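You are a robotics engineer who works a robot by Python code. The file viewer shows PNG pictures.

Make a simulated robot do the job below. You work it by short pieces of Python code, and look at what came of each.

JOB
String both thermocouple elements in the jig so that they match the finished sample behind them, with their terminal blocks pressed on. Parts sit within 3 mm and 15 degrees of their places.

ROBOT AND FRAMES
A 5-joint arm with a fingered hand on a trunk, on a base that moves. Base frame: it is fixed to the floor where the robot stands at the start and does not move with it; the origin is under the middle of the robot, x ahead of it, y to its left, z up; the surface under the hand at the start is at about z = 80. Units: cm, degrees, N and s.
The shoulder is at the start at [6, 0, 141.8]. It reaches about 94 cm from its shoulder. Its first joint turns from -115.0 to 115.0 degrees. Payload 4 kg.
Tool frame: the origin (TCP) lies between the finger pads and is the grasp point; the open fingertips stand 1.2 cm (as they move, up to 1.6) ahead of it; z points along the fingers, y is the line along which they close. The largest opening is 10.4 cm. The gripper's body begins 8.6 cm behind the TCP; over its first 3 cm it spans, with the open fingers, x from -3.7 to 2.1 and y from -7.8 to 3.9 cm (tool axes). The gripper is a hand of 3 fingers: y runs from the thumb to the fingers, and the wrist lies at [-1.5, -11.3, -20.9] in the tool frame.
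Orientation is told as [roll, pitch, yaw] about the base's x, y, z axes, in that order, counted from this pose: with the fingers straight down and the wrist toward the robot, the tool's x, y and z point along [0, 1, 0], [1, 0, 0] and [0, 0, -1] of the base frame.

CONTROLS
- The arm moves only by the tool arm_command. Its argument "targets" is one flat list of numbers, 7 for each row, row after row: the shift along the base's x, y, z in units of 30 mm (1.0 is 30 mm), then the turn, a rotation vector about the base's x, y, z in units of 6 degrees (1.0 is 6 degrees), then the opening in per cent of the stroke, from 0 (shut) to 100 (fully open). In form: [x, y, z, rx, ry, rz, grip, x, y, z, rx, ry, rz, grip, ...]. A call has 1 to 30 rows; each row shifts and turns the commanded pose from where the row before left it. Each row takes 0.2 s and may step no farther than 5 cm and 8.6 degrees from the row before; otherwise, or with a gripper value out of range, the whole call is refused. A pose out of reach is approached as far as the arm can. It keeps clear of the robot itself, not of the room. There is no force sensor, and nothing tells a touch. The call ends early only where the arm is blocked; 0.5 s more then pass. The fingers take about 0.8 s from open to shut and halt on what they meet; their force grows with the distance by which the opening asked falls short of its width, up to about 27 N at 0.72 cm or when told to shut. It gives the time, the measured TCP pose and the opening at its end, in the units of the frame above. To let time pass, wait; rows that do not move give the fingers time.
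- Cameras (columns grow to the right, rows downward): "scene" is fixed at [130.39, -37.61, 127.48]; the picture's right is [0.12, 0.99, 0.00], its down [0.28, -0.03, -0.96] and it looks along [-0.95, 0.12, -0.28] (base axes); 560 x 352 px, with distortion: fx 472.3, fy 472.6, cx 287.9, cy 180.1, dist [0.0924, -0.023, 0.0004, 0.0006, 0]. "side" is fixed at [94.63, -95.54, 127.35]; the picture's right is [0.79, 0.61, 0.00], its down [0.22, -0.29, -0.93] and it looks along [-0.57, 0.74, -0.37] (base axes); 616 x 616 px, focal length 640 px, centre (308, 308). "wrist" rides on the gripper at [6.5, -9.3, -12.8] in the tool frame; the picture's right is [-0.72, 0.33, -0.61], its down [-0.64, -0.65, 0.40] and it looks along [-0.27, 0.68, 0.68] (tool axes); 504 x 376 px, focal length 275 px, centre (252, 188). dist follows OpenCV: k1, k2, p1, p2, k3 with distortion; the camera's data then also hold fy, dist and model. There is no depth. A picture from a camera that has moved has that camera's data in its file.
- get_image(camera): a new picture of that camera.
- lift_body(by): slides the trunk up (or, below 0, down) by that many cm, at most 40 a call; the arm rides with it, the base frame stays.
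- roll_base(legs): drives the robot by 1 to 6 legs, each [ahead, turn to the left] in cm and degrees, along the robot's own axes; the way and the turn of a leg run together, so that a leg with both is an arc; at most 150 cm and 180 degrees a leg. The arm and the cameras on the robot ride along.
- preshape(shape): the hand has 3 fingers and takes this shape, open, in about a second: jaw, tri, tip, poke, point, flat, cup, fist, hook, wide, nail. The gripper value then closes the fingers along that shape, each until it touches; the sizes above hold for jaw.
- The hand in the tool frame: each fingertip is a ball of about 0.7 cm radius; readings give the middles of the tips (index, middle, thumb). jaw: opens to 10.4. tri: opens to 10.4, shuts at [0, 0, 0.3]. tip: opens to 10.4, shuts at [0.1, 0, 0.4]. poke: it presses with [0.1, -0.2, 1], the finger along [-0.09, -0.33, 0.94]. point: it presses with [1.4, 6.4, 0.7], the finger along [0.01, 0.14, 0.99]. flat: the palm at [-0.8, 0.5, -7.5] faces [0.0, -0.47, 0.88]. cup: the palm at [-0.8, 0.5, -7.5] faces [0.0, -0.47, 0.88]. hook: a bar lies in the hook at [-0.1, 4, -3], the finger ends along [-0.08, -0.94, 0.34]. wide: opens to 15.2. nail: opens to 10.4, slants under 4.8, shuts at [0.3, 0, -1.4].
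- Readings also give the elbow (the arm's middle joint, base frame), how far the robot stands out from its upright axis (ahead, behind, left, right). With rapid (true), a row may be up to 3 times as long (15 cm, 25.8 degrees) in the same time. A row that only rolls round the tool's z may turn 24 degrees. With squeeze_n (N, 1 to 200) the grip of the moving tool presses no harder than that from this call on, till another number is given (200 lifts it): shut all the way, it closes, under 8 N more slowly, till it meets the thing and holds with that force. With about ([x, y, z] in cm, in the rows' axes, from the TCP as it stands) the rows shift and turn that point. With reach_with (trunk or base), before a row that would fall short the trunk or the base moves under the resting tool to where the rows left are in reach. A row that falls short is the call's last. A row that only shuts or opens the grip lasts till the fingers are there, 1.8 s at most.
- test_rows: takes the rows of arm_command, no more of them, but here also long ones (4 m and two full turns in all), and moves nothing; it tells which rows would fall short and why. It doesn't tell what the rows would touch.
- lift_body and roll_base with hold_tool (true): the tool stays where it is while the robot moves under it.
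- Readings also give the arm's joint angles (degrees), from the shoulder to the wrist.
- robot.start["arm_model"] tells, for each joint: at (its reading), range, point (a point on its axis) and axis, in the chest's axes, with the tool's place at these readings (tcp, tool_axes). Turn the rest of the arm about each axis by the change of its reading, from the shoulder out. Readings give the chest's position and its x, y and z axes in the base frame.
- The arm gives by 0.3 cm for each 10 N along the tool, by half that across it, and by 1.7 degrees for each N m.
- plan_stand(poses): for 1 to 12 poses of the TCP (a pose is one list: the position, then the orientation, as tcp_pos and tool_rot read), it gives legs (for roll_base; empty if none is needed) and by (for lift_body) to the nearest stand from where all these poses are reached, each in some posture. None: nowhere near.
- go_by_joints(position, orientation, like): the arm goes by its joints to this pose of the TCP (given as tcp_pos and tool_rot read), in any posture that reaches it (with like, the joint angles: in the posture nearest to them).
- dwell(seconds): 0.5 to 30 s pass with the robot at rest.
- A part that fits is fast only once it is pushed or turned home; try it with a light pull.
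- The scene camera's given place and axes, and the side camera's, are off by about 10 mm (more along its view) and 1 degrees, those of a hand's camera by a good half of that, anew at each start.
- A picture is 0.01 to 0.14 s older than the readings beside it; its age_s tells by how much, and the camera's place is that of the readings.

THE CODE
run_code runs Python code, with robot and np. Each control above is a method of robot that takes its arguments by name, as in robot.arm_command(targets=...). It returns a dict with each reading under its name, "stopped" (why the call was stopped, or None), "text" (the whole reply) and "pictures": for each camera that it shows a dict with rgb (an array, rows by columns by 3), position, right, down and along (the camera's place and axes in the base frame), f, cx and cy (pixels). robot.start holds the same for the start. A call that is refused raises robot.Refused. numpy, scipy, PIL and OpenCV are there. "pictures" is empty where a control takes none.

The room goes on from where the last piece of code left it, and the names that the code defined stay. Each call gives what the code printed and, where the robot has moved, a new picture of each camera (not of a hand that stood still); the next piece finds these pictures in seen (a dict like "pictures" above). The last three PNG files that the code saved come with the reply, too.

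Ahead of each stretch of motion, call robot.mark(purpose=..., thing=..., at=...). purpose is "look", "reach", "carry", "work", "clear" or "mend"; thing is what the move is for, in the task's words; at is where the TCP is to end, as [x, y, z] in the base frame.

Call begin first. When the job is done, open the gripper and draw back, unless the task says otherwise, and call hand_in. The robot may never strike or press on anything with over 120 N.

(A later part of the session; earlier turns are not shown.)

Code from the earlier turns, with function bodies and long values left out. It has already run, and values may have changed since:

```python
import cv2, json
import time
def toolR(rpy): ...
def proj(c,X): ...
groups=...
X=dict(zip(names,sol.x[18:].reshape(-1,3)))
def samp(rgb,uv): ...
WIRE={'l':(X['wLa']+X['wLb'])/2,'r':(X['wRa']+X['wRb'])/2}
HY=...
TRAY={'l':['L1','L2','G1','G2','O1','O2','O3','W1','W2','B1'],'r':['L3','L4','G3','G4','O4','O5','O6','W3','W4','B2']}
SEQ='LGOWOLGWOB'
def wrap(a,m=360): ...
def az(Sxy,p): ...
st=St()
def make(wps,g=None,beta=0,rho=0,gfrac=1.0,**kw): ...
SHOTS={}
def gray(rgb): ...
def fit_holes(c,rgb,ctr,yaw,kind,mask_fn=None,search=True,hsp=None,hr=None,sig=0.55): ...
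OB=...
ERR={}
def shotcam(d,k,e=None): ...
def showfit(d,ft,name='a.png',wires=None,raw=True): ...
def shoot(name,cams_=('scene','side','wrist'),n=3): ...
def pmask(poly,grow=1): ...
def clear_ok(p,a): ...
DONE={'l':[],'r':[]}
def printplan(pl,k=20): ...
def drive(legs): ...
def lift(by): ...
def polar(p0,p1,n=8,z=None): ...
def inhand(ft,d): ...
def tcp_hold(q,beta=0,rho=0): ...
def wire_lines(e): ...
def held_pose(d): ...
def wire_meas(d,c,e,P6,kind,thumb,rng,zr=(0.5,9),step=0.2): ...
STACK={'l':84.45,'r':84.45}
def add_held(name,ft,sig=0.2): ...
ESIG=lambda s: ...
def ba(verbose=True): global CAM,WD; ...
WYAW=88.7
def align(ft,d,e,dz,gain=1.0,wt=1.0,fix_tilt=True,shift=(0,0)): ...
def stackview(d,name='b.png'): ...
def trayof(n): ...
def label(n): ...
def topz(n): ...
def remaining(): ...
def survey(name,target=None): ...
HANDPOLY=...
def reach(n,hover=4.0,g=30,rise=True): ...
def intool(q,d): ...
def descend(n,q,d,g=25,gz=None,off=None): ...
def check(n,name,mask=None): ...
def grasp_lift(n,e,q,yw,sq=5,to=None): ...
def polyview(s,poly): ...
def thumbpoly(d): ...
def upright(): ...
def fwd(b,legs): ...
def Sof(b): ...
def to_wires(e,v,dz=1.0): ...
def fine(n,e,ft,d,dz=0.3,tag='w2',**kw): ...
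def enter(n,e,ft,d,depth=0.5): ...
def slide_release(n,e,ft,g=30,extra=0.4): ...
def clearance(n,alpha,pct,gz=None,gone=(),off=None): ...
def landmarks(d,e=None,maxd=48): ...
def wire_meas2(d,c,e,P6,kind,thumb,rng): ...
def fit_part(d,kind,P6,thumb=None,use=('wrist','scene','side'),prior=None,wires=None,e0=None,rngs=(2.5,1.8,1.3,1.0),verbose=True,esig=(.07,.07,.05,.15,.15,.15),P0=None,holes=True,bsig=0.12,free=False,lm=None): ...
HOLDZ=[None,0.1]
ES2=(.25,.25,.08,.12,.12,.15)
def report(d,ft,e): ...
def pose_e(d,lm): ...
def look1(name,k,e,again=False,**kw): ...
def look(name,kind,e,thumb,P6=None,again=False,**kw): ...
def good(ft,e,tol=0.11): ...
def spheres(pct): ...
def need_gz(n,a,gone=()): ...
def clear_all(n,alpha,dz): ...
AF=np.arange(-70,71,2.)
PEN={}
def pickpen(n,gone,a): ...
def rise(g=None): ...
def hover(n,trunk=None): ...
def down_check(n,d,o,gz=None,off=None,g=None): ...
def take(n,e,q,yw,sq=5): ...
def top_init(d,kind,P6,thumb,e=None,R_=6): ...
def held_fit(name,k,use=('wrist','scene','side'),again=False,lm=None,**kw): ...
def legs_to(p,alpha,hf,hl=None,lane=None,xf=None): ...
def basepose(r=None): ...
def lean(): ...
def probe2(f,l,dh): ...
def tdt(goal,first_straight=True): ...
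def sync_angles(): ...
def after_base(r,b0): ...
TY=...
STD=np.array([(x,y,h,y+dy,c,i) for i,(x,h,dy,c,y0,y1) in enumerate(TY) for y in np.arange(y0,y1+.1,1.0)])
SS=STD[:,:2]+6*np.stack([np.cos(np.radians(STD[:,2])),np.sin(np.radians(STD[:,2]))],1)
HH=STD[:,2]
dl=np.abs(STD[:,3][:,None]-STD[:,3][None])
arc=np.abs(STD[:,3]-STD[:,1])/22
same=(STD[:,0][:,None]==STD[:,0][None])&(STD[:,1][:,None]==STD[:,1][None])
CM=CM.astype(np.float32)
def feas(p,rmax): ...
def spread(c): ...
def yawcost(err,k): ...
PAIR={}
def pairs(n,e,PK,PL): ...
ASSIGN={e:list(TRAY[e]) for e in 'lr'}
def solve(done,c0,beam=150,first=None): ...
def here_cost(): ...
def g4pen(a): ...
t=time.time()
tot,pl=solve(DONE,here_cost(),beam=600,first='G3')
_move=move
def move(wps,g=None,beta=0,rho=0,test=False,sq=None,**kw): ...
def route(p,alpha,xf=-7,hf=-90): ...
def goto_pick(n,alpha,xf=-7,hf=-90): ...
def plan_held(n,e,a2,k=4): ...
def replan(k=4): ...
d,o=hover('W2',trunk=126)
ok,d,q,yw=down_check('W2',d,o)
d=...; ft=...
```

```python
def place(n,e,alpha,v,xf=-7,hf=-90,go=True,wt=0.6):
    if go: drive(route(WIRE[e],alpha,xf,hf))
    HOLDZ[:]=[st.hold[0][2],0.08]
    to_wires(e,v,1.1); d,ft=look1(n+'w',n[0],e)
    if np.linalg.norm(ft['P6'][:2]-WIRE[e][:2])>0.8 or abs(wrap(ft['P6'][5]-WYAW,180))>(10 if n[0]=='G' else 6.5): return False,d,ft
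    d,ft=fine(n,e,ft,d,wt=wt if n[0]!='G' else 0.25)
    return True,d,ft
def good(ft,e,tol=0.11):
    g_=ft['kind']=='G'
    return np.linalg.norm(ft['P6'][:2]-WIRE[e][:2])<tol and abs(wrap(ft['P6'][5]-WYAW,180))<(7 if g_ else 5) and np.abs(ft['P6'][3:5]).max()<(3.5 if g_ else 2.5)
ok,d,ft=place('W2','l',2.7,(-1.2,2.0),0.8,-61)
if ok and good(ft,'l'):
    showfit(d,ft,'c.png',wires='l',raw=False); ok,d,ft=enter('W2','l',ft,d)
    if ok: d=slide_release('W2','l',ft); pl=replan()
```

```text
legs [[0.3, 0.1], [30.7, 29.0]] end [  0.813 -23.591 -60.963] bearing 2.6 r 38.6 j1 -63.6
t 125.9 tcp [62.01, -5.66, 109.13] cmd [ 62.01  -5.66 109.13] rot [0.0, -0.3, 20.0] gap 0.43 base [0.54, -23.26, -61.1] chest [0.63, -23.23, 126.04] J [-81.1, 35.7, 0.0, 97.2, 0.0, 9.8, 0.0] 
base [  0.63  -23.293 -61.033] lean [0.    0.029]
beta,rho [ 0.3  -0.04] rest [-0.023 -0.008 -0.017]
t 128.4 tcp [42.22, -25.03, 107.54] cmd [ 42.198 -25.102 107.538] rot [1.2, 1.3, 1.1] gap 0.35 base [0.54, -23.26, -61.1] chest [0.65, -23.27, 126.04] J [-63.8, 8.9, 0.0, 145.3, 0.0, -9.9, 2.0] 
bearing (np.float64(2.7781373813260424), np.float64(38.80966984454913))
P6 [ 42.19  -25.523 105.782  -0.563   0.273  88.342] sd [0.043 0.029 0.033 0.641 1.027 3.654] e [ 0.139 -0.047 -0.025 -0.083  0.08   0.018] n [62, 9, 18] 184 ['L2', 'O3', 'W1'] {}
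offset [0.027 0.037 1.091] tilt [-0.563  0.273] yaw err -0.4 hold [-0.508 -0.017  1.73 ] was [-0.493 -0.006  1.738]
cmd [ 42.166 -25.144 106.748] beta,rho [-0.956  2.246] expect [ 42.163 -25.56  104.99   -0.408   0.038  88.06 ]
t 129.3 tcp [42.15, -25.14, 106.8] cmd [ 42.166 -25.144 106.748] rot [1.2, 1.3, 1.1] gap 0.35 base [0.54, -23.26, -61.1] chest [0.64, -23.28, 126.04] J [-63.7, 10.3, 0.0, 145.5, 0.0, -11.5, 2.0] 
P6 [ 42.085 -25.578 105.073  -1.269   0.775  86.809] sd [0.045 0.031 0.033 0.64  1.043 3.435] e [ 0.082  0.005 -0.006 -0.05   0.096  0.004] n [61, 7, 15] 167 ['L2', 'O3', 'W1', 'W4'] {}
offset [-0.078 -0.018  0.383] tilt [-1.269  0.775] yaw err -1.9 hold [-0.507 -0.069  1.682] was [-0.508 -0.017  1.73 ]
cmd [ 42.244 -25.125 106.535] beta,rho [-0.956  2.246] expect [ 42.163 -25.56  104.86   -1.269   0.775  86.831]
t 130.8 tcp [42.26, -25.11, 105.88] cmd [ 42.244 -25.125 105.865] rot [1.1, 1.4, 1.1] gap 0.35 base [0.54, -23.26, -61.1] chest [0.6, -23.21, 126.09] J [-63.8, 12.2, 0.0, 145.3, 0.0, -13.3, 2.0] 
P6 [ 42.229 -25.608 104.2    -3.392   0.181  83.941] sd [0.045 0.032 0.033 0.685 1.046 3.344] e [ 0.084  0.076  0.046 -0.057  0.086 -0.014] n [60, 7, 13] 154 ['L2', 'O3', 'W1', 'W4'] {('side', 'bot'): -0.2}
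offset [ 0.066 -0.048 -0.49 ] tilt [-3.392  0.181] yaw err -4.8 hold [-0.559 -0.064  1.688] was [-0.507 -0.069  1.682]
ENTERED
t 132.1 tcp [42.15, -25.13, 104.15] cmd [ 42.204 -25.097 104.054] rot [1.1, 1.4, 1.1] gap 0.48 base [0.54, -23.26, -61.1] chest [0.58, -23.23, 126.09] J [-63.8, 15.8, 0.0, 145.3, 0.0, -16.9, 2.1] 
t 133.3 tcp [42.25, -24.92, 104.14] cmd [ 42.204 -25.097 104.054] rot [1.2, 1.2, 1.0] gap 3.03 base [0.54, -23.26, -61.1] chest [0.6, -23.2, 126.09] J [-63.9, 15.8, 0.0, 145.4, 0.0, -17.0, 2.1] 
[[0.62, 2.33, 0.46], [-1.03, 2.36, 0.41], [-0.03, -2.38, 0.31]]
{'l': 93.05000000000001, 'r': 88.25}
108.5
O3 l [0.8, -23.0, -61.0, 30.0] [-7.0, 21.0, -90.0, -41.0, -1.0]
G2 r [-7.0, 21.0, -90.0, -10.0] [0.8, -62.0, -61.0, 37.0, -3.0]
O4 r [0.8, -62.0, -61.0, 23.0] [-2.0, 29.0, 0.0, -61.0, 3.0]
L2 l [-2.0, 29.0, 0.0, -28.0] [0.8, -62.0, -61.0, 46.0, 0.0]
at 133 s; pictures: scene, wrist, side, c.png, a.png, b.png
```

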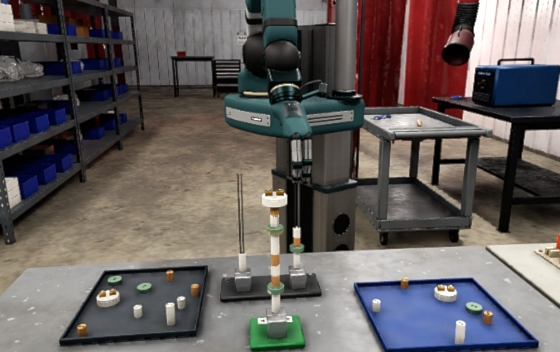

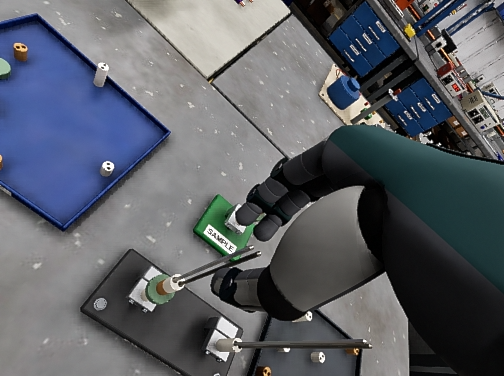

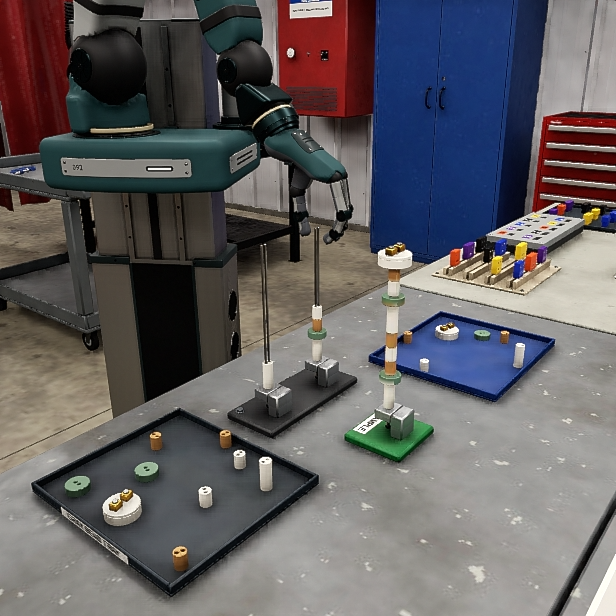

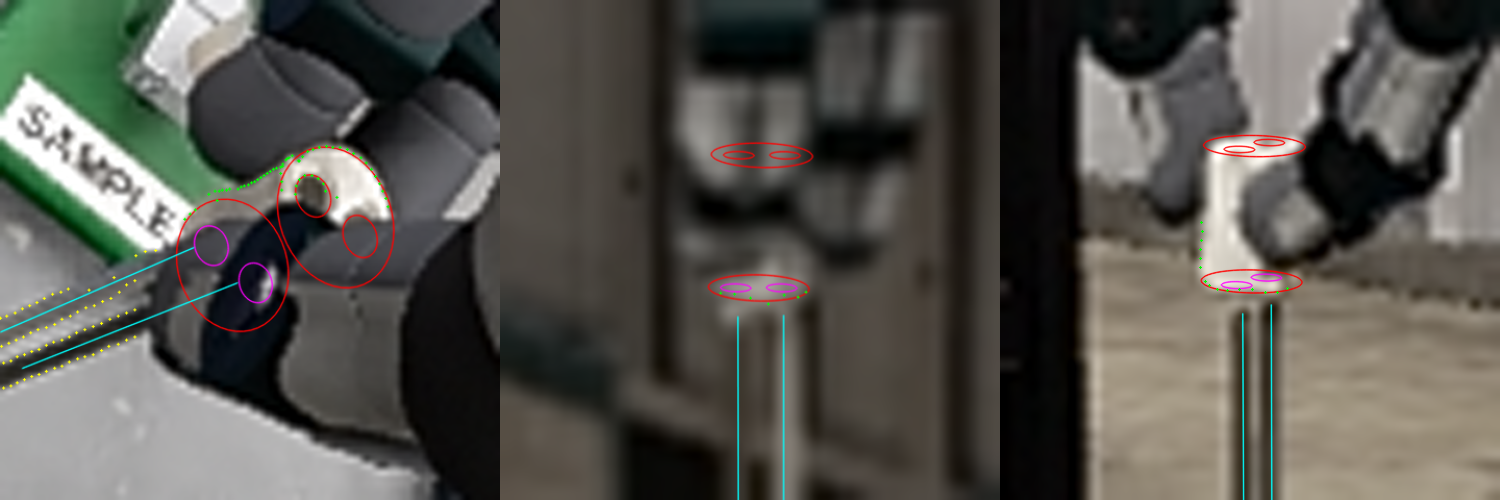

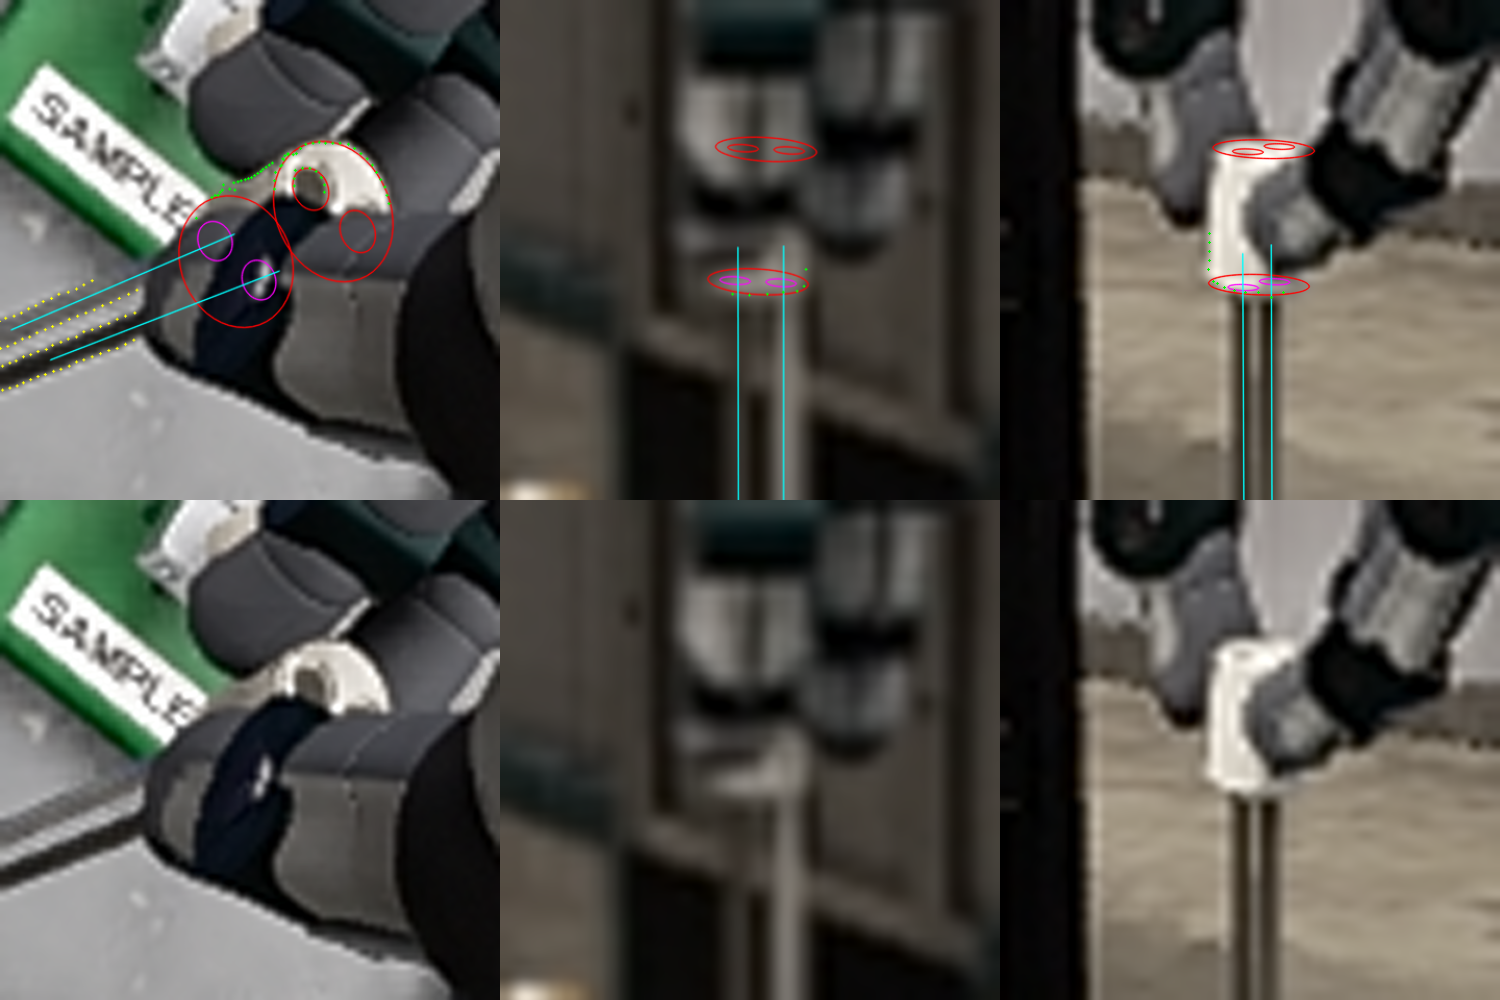

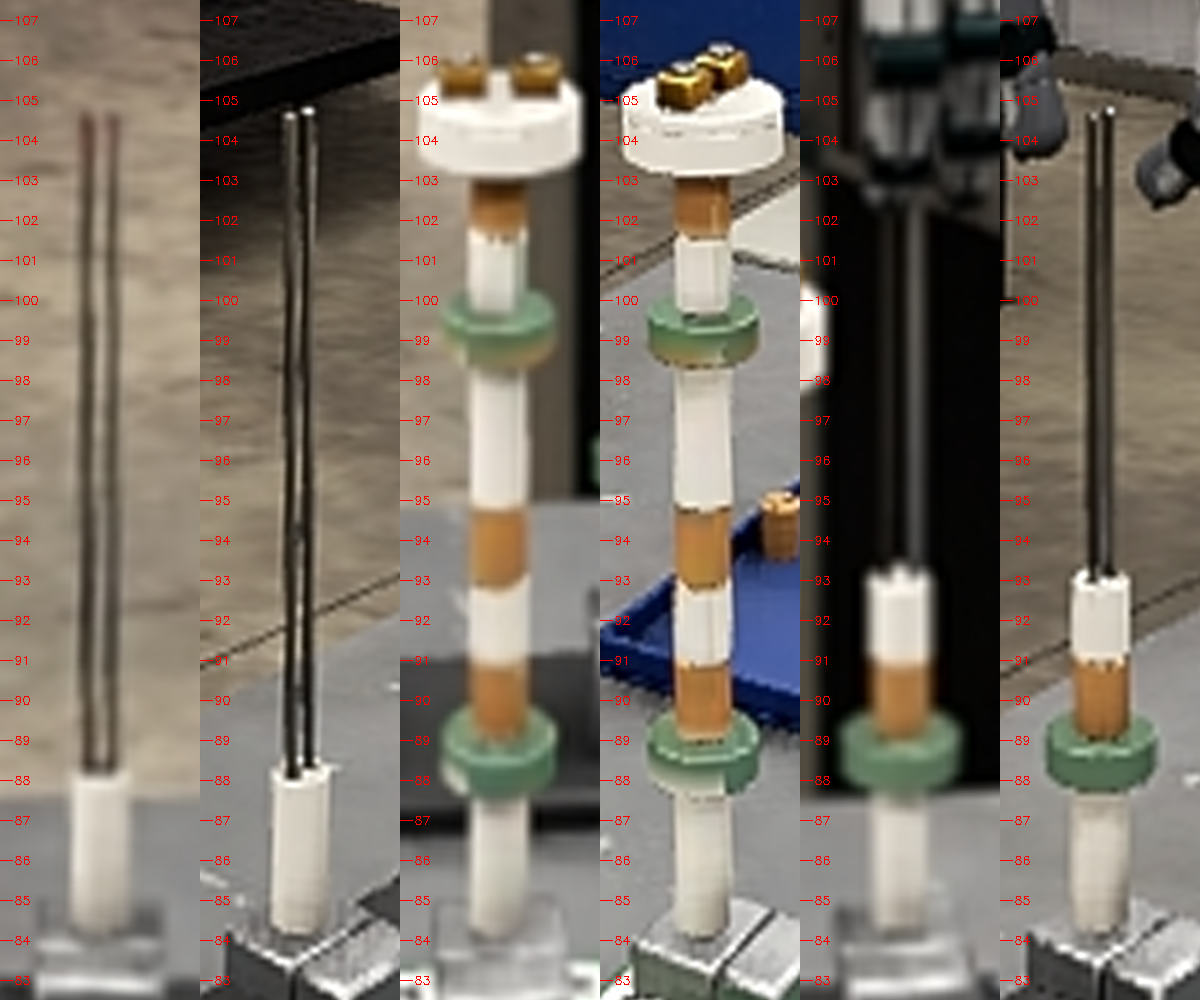

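```python
NEST=np.array([-0.14,-0.06])
def pick(n,e,gz=None,off=None,g=None,trunk=None,sq=5):
    d,o=hover(n,trunk)
    ok,d,q,yw=down_check(n,d,o,gz=gz,off=off,g=g); st.last=(d,q,yw)
    if not ok: return None
    d,ft,a2=take(n,e,q,yw,sq); v,a2u=upright()
    if n[0]=='G': v=np.zeros(2)
    else: a2=a2u
    print('upright',v,'bearing',a2); best=plan_held(n,e,a2); return v,a2,best
print(az(st.S,X['O3']),clearance('O3',az(st.S,X['O3'])[0],21))
res_=pick('O3','l')
```

```text
(np.float64(30.53426310952253), np.float64(65.36460835524387)) {'G2': 0.27, 'rim': 1.43, 'B1': 4.63}
t 137.3 tcp [59.07, 6.28, 87.7] cmd [59.039  6.164 87.749] rot [0.1, 0.1, 30.7] gap 2.84 base [0.54, -23.26, -61.1] chest [0.62, -23.18, 126.09] J [-91.9, 65.1, 0.0, 83.3, 0.0, -5.2, 0.2] 
{'L2': ([0.02, 0.02], 14.7, 0.11), 'G2': ([-0.0, 0.01], 38.6, 0.06), 'O3': ([0.01, 0.0], 159.9, 0.05)}
clearance {'G2': 0.28, 'rim': 1.42, 'B1': 4.63}
t 138.8 tcp [59.12, 6.03, 82.0] cmd [59.117  5.975 82.098] rot [0.0, 0.1, 30.6] gap 2.31 base [0.54, -23.26, -61.1] chest [0.61, -23.19, 126.09] J [-91.6, 73.3, 0.0, 77.5, 0.0, -7.6, 0.0] 
part in tool [-0.063 -0.132 -0.176] yaw 159.6 err 0.1
hold before closing [-0.062 -0.126  1.724]
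t 140.1 tcp [59.11, 6.03, 82.03] cmd [59.117  5.975 82.098] rot [0.0, 0.1, 30.6] gap 0.63 base [0.54, -23.26, -61.1] chest [0.61, -23.19, 126.09] J [-91.6, 73.2, 0.0, 77.5, 0.0, -7.7, 0.0] 
[[0.61, 1.16, 0.34], [-1.11, 0.79, 0.41], [0.05, -1.1, 0.31]]
t 142.6 tcp [59.15, 6.01, 109.33] cmd [ 59.117   5.975 109.224] rot [0.0, 0.1, 30.6] gap 0.53 base [0.54, -23.26, -61.1] chest [0.61, -23.19, 126.09] J [-91.6, 39.2, 0.0, 90.2, 0.0, 13.6, 0.0] 
top shift [0.27 0.12 0.  ] dyaw -4 score 1334
P6 [ 59.286   5.976 107.671  -3.014  -0.952 160.97 ] sd [0.044 0.042 0.035 0.469 0.732 1.347] e [ 0.006  0.019  0.017  0.064 -0.075 -0.036] n [96, 11, 11] None ['L2', 'G2'] {('side', 'side'): 0.21}
hold [-0.178  0.118  1.727] tilt [-3.014 -0.952] yaw change in grip 1.2 needed bearing -41.7
upright [0.724 4.475] bearing -37.879083601797234
[(110.3, [-7.0, 16.0, -90.0], -37.3), (113.5, [-7.0, 14.0, -75.0], -36.8), (114.2, [-7.0, 13.0, -60.0], -37.4), (114.5, [-7.0, 7.0, -15.0], -37.2)]
G2 r [-7.0, 23.0, -90.0, -12.0] [0.8, -62.0, -61.0, 37.0, -1.0]
O4 r [0.8, -62.0, -61.0, 23.0] [-2.0, 29.0, 0.0, -61.0, 3.0]
L2 l [-2.0, 29.0, 0.0, -28.0] [0.8, -61.0, -61.0, 45.0, -1.0]
W3 r [0.8, -61.0, -61.0, 20.0] [-7.0, -40.0, -90.0, 9.0, 0.0]
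at 143 s; pictures: scene, wrist, side, b.png, a.png
```

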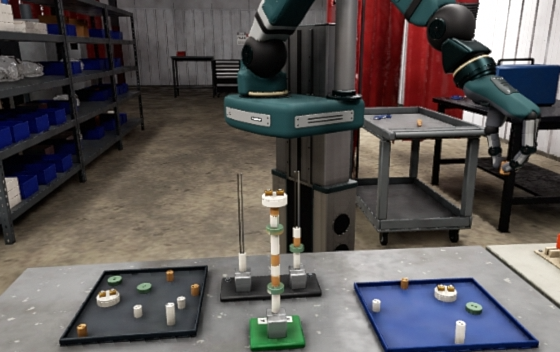

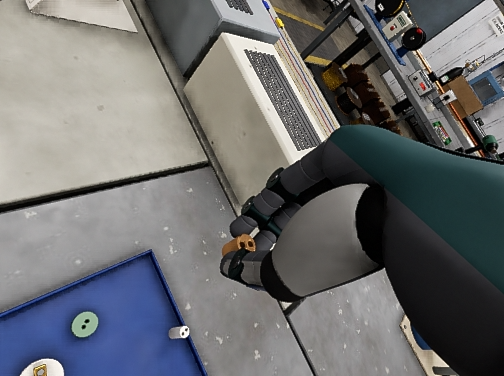

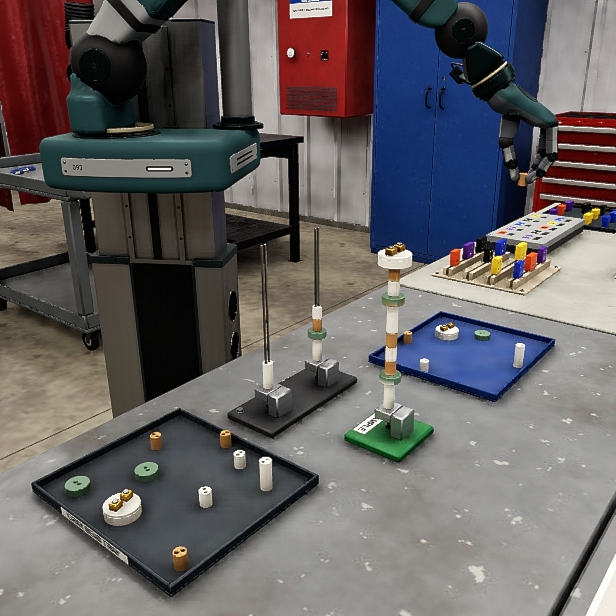

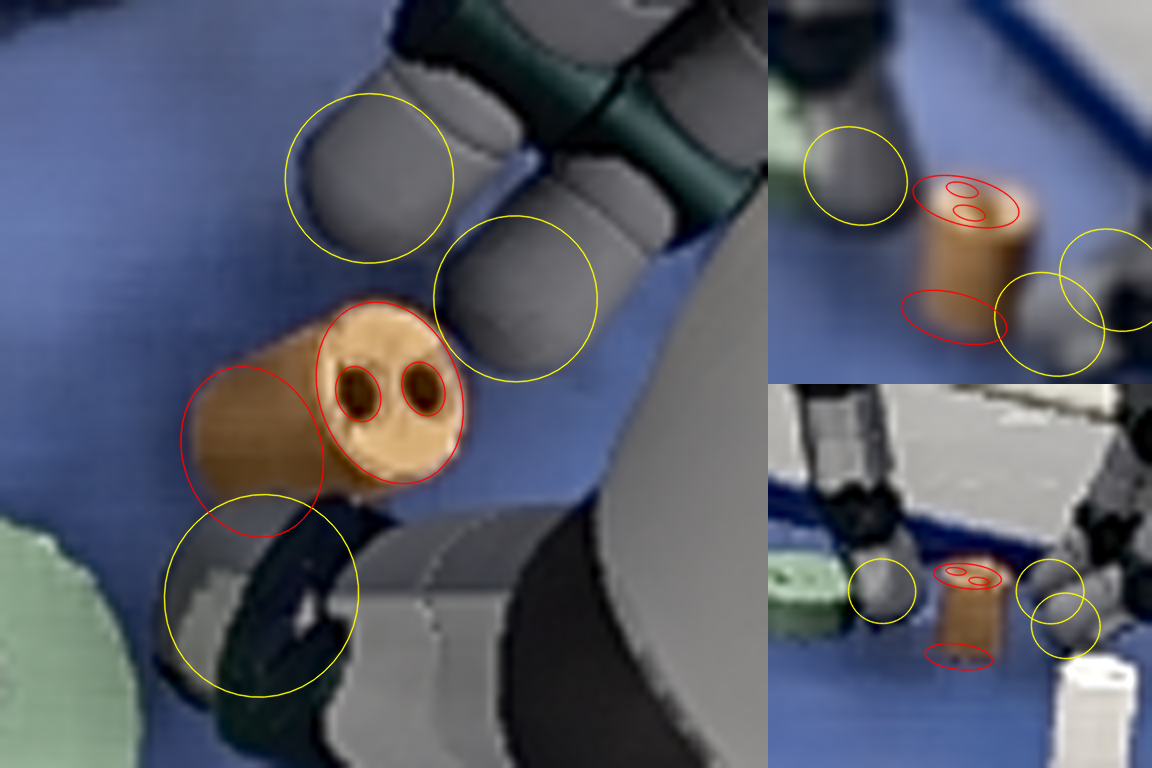

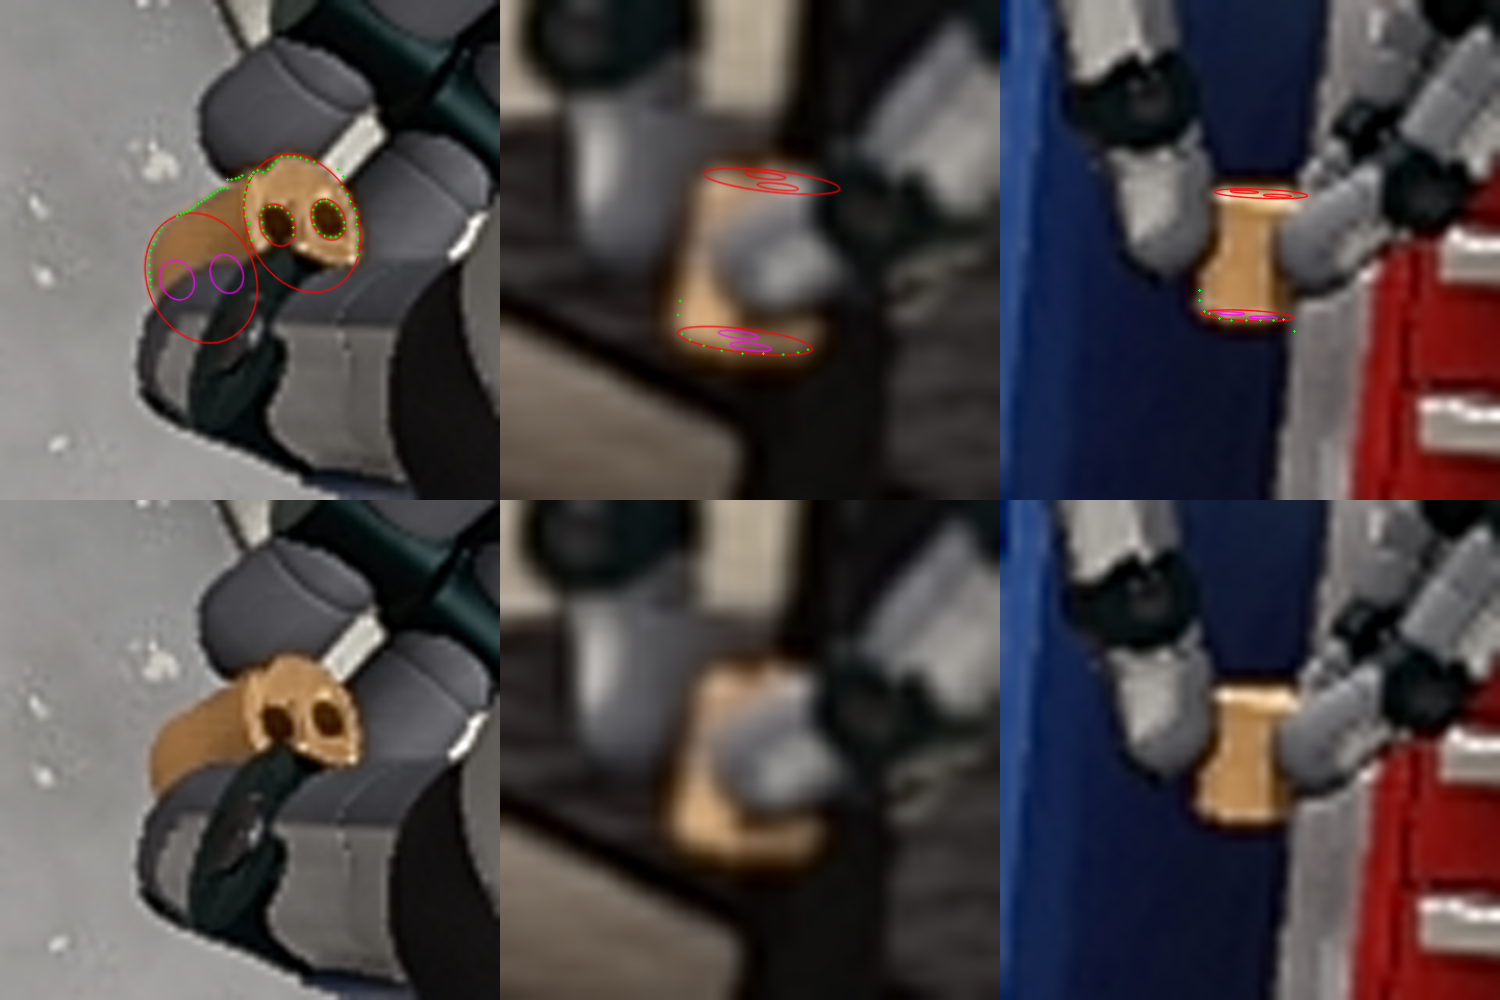

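```python
def thread(n,e,alpha,v,xf=-7,hf=-90,go=True,g=None):
    ok,d,ft=place(n,e,alpha,v,xf,hf,go); st.cur=(d,ft)
    if ok and good(ft,e):
        showfit(d,ft,'c.png',wires=e,raw=False); ok,d,ft=enter(n,e,ft,d); st.cur=(d,ft)
        if ok:
            slide_release(n,e,ft,g=38 if n[0]=='G' else 30,extra=0.8 if n[0]=='G' else 0.4); HOLDZ[0]=None; return replan()
    print('PAUSED')
pl=thread('O3','l',-40.3,(0.5,2.8))
```

```text
legs [[-30.6, -29.0], [-14.1, 0.0]] end [ -6.983  20.199 -90.033] bearing -40.3 r 63.2 j1 -49.7
t 146.1 tcp [58.47, 17.59, 109.31] cmd [ 58.47  17.59 109.31] rot [0.0, 0.1, 1.6] gap 0.52 base [-7.14, 20.24, -89.7] chest [-6.98, 20.11, 126.04] J [-91.6, 39.3, 0.0, 90.2, 0.0, 13.7, 0.0] 
base [ -7.018  20.16  -90.006] lean [ 0.017 -0.023]
beta,rho [-0.1    0.104] rest [0.062 0.002 0.044]
t 149.3 tcp [42.1, -25.33, 107.64] cmd [ 42.151 -25.378 107.521] rot [1.7, -0.4, -42.8] gap 0.52 base [-7.14, 20.24, -89.7] chest [-7.01, 20.16, 126.04] J [-49.6, 37.5, 0.0, 97.1, 0.0, 8.0, 2.9] 
bearing (np.float64(-40.1530288664154), np.float64(63.03333331834689))
P6 [ 42.235 -25.444 105.961   0.047  -0.531  87.571] sd [0.025 0.065 0.039 0.688 0.538 1.569] e [ 0.107  0.133  0.057  0.    -0.013  0.001] n [97, 8, 11] 33 [] {('wrist', 'side'): 0.17, ('scene', 'bot'): -0.41, ('side', 'bot'): 0.16}
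offset [0.073 0.116 1.271] tilt [ 0.047 -0.531] yaw err -1.1 hold [-0.14   0.127  1.711] was [-0.178  0.118  1.727]
cmd [ 42.092 -25.491 106.55 ] beta,rho [0.196 2.114] expect [ 42.163 -25.56  104.99   -0.071  -0.03   88.041]
t 150.2 tcp [42.01, -25.58, 106.59] cmd [ 42.092 -25.491 106.55 ] rot [1.2, -0.3, -42.1] gap 0.52 base [-7.14, 20.24, -89.7] chest [-7.0, 20.16, 126.04] J [-49.5, 38.6, 0.0, 97.1, 0.0, 7.1, 2.0] 
P6 [ 42.079 -25.642 104.944   0.798   0.728  88.215] sd [0.028 0.084 0.042 0.682 0.524 1.848] e [ 0.069  0.074  0.015 -0.004  0.     0.006] n [97, 7, 11] 34 [] {('scene', 'bot'): -0.27}
offset [-0.084 -0.082  0.254] tilt [0.798 0.728] yaw err -0.5 hold [-0.125  0.093  1.714] was [-0.14   0.127  1.711]
PAUSED
at 150 s; pictures: scene, wrist, side, a.png
```

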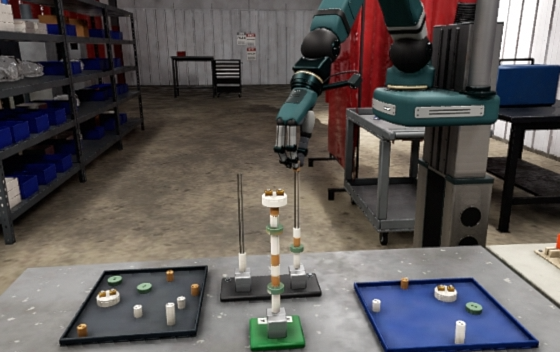

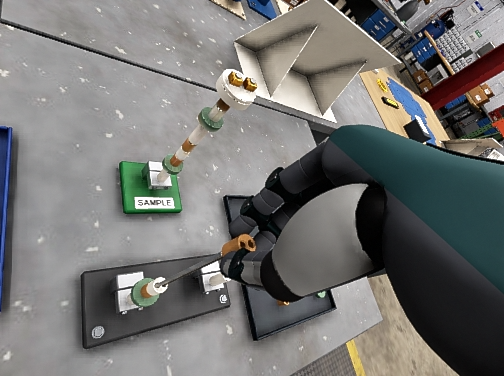

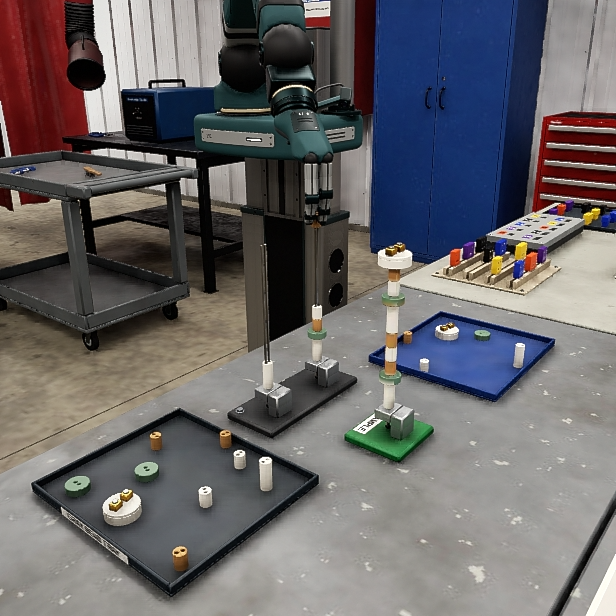

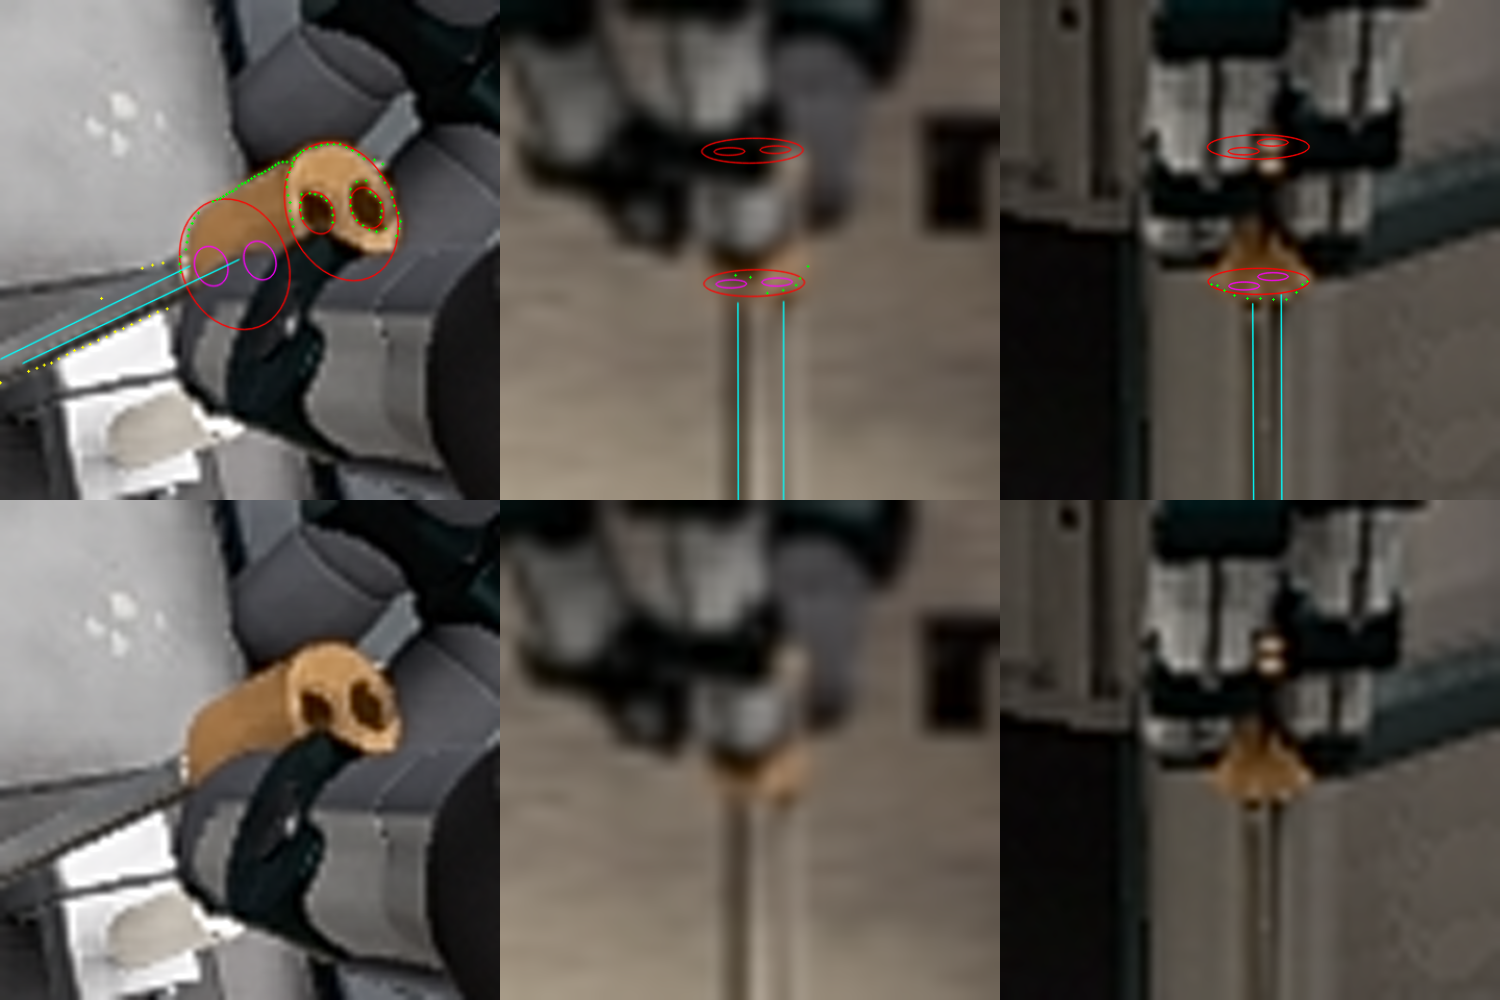

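```python
ZT=X['O1'][2]-1.9-0.3
def ortho(c,g,ctr,half,ppc=10):
    n=int(2*half*ppc); t=(np.arange(n)+.5)/ppc-half; A,B=np.meshgrid(t,t,indexing='ij')
    return samp(g,proj(c,np.stack([ctr[0]+A,ctr[1]+B,np.full_like(A,ZT)],-1)))
def box(x0,x1,y0,y1,z): return np.array([[x,y,zz] for x in (x0,x1) for y in (y0,y1) for zz in (ZT,z)])
OBST=[box(43.5,66.8,-15,11.4,82),box(31,57.4,-67.4,-43.7,82),box(36.5,47.5,-42,-20,85),box(53,63.5,-36.5,-26,85),box(55.5,60.5,-34,-28.5,106.5),box(40,44.2,-27.7,-23.4,106),box(40,44.2,-38.7,-34.4,106),box(62,66,-4,1,84.3),box(47,55,-65,-47,84.3)]
def planemask(c):
    m=pmask(HANDPOLY,8).astype(np.uint8); cv2.circle(m,(243,245),48,0,-1)
    for b in OBST:
        z=(b-c['t'])@c['R'][:,2]
        if z.max()<1: continue
        b=b+np.maximum(0,2-z)[:,None]*c['R'][:,2]
        cv2.fillConvexPoly(m,cv2.convexHull(np.clip(proj(c,b),-5000,5000).astype(np.int32)),0)
    m[:3]=m[-3:]=0; m[:,:3]=m[:,-3:]=0; return m
def visible(c,m,p,half=1.9,maxd=62):
    W=np.array([[p[0]+a,p[1]+b,ZT] for a in (-half,0,half) for b in (-half,0,half)]); z=(W-c['t'])@c['R'][:,2]
    if z.min()<5 or np.linalg.norm(W[4]-c['t'])>maxd or (c['t'][2]-ZT)/np.linalg.norm(W[4]-c['t'])<0.45: return False
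    u=proj(c,W).astype(int); return (u>=0).all() and (u[:,0]<504).all() and (u[:,1]<376).all() and m[u[:,1],u[:,0]].all()
def hp(a): return cv2.GaussianBlur(a,(0,0),1.3)-cv2.GaussianBlur(a,(0,0),7)
use_=[s for s in SHOTS if s.endswith(('h','u','w','w2','v')) or s=='tilt']
SP={}
for s in use_:
    dd=SHOTS[s]; lm=landmarks(dd) if s not in ERR else None; dd['e']=ERR[s] if s in ERR else pose_e(dd,lm); dd['lm']=lm; dd['g']=gray(dd['wrist']['rgb'])
cand=[]
for s in use_:
    dd=SHOTS[s]; c=shotcam(dd,'wrist',dd['e']); m=planemask(c); dd['m']=m
    big=hp(ortho(c,dd['g'],(55,-31),54,10)); ev=cv2.cornerMinEigenVal(big,13,3); mx=cv2.dilate(ev,np.ones((25,25)))
    for i,j in zip(*np.nonzero((ev==mx)&(ev>0.25))):
        p=np.array([1+(i+.5)/10,-85+(j+.5)/10])
        if 28<p[0]<83 and -83<p[1]<20 and visible(c,m,p): cand.append((ev[i,j],p,s))
cand.sort(key=lambda t:-t[0])
for ev,p,s in cand:
    if all(np.linalg.norm(p-v_['p'])>4 for v_ in SP.values()) and len(SP)<90:
        SP['sp%d'%len(SP)]=dict(p=p,s=s,patch=hp(ortho(shotcam(SHOTS[s],'wrist',SHOTS[s]['e']),SHOTS[s]['g'],p,2.0))[7:-7,7:-7].copy())
def speckles(d,e=None):
    c=shotcam(d,'wrist',e); m=planemask(c); g=gray(d['wrist']['rgb']); out=[]
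    for n,v_ in SP.items():
        p=X[n][:2] if n in X else v_['p']
        if not visible(c,m,p): continue
        r_=cv2.matchTemplate(hp(ortho(c,g,p,2.0)),v_['patch'],cv2.TM_CCOEFF_NORMED); i,j=np.unravel_index(r_.argmax(),r_.shape)
        if r_.max()<0.8 or not(0<i<14 and 0<j<14): continue
        f=lambda a,b,c_:0.5*(a-c_)/(a-2*b+c_)
        q=p+np.array([i-7+f(r_[i-1,j],r_[i,j],r_[i+1,j]),j-7+f(r_[i,j-1],r_[i,j],r_[i,j+1])])/10
        out.append((n,proj(c,np.r_[q,ZT])))
    return out
cnt={}; new=[]
for s in use_:
    o_=speckles(SHOTS[s],SHOTS[s]['e']); print(s,len(o_),end='; ')
    for n,uv in o_: cnt[n]=cnt.get(n,0)+1; new.append((s,'wrist',n,uv,0.3))
print(len(SP),sum(v_>=3 for v_ in cnt.values()))
```

```text
L1h 9; L1u 11; L1w 9; L1w2 10; L4h 16; L4u 26; L4w 9; L4w2 11; G1h 3; G1u 0; G1v 14; G1w 12; G1w2 14; O2h 7; O2u 14; tilt 11; O2w 13; O2w2 14; W2h 7; W2u 15; W2w 14; W2w2 14; O3h 5; O3u 10; O3w 12; O3w2 13; 79 46
at 150 s; pictures: none, as the robot has not moved
```

```python
for n in list(SP):
    if cnt.get(n,0)<3: del SP[n]
    else: X[n]=np.r_[SP[n]['p'],ZT]
OB+= [o_ for o_ in new if o_[2] in SP]
have={(o_[0],o_[2]) for o_ in OB if o_[1]=='wrist'}
for s in use_:
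    lm=SHOTS[s]['lm']
    if lm is not None:
        for n,uv in zip(lm[2],lm[1]):
            if (s,n) not in have: OB.append((s,'wrist',n,uv,0.2))
    ERR.setdefault(s,SHOTS[s]['e'])
groups=[g_ for g_ in groups if not g_[0].startswith('sp')]+[list(SP)]
# tie the hand camera to the fixed ones with the long beads held at the wire tips
HZ=list(HOLDZ); HOLDZ[0]=None; SS_=dict(STACK); STACK.update(l=84.45,r=84.45)
for s,e_,dz,hold in (('L1w2','l',0.32,[-.28,0,3.25]),('L4w2','r',0.22,[-.35,.03,3.27]),('L4w','r',1.25,[-.35,.03,3.27])):
    dd=SHOTS[s]; P6=np.r_[WIRE[e_][:2]+{'L1w2':[.08,-.02],'L4w2':[.02,0],'L4w':[.05,.36]}[s],WIRE[e_][2]+dz,0,0,88]
    e0=np.r_[P6[:3]-(dd['r']['tcp_pos']+toolR(dd['r']['tool_rot'])@hold),0,0,0]
    f_=fit_part(dd,'L',P6,thumb=thumbpoly(dd),rngs=(1.5,1.2,1.0),e0=e0,esig=ES2,wires=e_,verbose=False); print(s,f_['P6'][:3]-WIRE[e_]); add_held(s,f_)
STACK.update(SS_); HOLDZ[:]=HZ
W_old={k:v_.copy() for k,v_ in WIRE.items()}
t=time.time(); ba(); print(time.time()-t,'table z',X[list(SP)[0]][2],ZT)
ZT0=ZT
def landmarks(d,e=None,maxd=48):
    c=shotcam(d,'wrist',e); msk=pmask(HANDPOLY,4); W=[];U=[];N=[]
    for n in remaining():
        if n[0]=='B': continue
        u=proj(c,X[n]); dist=(X[n]-c['t'])@c['R'][:,2]
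        if not(10<u[0]<494 and 10<u[1]<366) or not 5<dist<maxd or not msk[int(u[1]),int(u[0])]: continue
        q,yw,er=fit_holes(c,d['wrist']['rgb'],X[n],HY[n],n[0])
        if er<0.25 and abs(wrap(yw-HY[n],180))<12: W.append(X[n]);U.append(proj(c,q));N.append(n)
    sp=speckles(d,e)
    for n,uv in sp: W.append(X[n]);U.append(uv)
    return np.array(W),np.array(U),N+[len(sp)]
d,ft=st.cur; st.expect=ft['P6'].copy(); st.expect[:3]+=WIRE['l']-W_old['l']
d,ft=look('O3w2','O','l',st.thumb,again=True)
```

```text
L1w2 [ 0.085 -0.026  0.309]
L4w2 [ 0.024 -0.009  0.232]
L4w [0.046 0.361 1.243]
cost 99.86289571576692 1220
[[-0.094 -0.596  0.518  0.473 -0.219  0.283]
 [ 0.006  0.83   0.91   0.369  0.048  0.534]
 [ 0.224 -0.439 -0.229 -0.228  0.399  0.358]]
{'G1h': [-0.05, 0.15, -0.02, 0.02, 0.0, -0.02], 'G1u': [-0.07, -0.05, -0.04, -0.0, 0.04, -0.03], 'G1v': [0.06, 0.01, 0.0, 0.02, -0.01, -0.14], 'G1w': [-0.0, -0.09, -0.02, 0.0, 0.04, 0.01], 'G1w2': [-0.0, 0.08, -0.02, -0.04, -0.0, -0.04], 'L1g': [-0.01, -0.01, 0.05, 0.02, -0.03, 0.02], 'L1h': [0.04, -0.03, 0.03, -0.02, -0.05, 0.03], 'L1u': [0.03, 0.03, -0.05, 0.09, -0.02, -0.01], 'L1w': [0.01, 0.19, -0.0, 0.0, -0.07, 0.06], 'L1w2': [0.08, -0.01, 0.06, -0.06, 0.0, -0.04], 'L4h': [-0.14, 0.04, -0.04, -0.01, 0.07, 0.06], 'L4u': [0.11, -0.07, 0.0, -0.01, -0.02, -0.06], 'L4w': [0.16, -0.01, 0.03, -0.05, -0.05, 0.0], 'L4w2': [-0.05, -0.02, -0.01, 0.01, 0.03, 0.01], 'O2h': [-0.02, -0.07, -0.05, 0.04, 0.07, -0.04], 'O2u': [0.06, -0.03, 0.05, -0.02, -0.08, 0.03], 'O2w': [-0.07, -0.09, -0.04, -0.08, 0.0, 0.03], 'O2w2': [0.05, 0.08, 0.02, 0.04, -0.0, -0.01], 'O3h': [-0.0, -0.04, 0.01, 0.01, 0.01, 0.0], 'O3u': [0.04, 0.02, -0.02, 0.02, -0.02, -0.06], 'O3w': [0.05, 0.03, 0.0, 0.0, -0.01, 0.07], 'O3w2': [0.04, -0.0, -0.02, -0.0, 0.03, 0.06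], 'W2h': [0.06, 0.05, 0.07, 0.03, -0.09, -0.04], 'W2u': [-0.06, -0.06, -0.01, -0.0, 0.05, -0.0], 'W2w': [0.05, -0.04, -0.02, -0.0, 0.05, -0.0], 'W2w2': [-0.03, 0.01, 0.0, 0.01, -0.0, 0.04], 'start': [-0.08, -0.0, 0.03, -0.03, 0.03, -0.02], 'tilt': [0.1, -0.04, -0.01, 0.01, 0.01, -0.03]}
[('L1u', 'scene', 'h_L1u', [1.1, 0.1]), ('O2h', 'wrist', 'sp73', [-1.1, -0.5]), ('W2u', 'wrist', 'sp72', [-0.4, 2.4]), ('O3w', 'wrist', 'sp72', [-0.2, 0.8])]
{'l': array([ 42.109, -25.544, 104.696]), 'r': array([ 41.958, -36.559, 104.693])} [45.579 -4.001 82.264] [49.407 -1.88  84.157]
8.155152559280396 table z 80.03133066242017 80.04934249560047
P6 [ 42.038 -25.67  104.934   1.198   1.078  88.426] sd [0.023 0.054 0.039 0.68  0.509 1.847] e [ 0.04   0.012 -0.014 -0.015  0.031  0.053] n [95, 4, 11] 34 [9] {('scene', 'bot'): -0.16}
offset [-0.072 -0.127  0.238] tilt [1.198 1.078] yaw err -0.3 hold [-0.107  0.062  1.696] was [-0.14   0.127  1.711]
at 150 s; pictures: a.png
```

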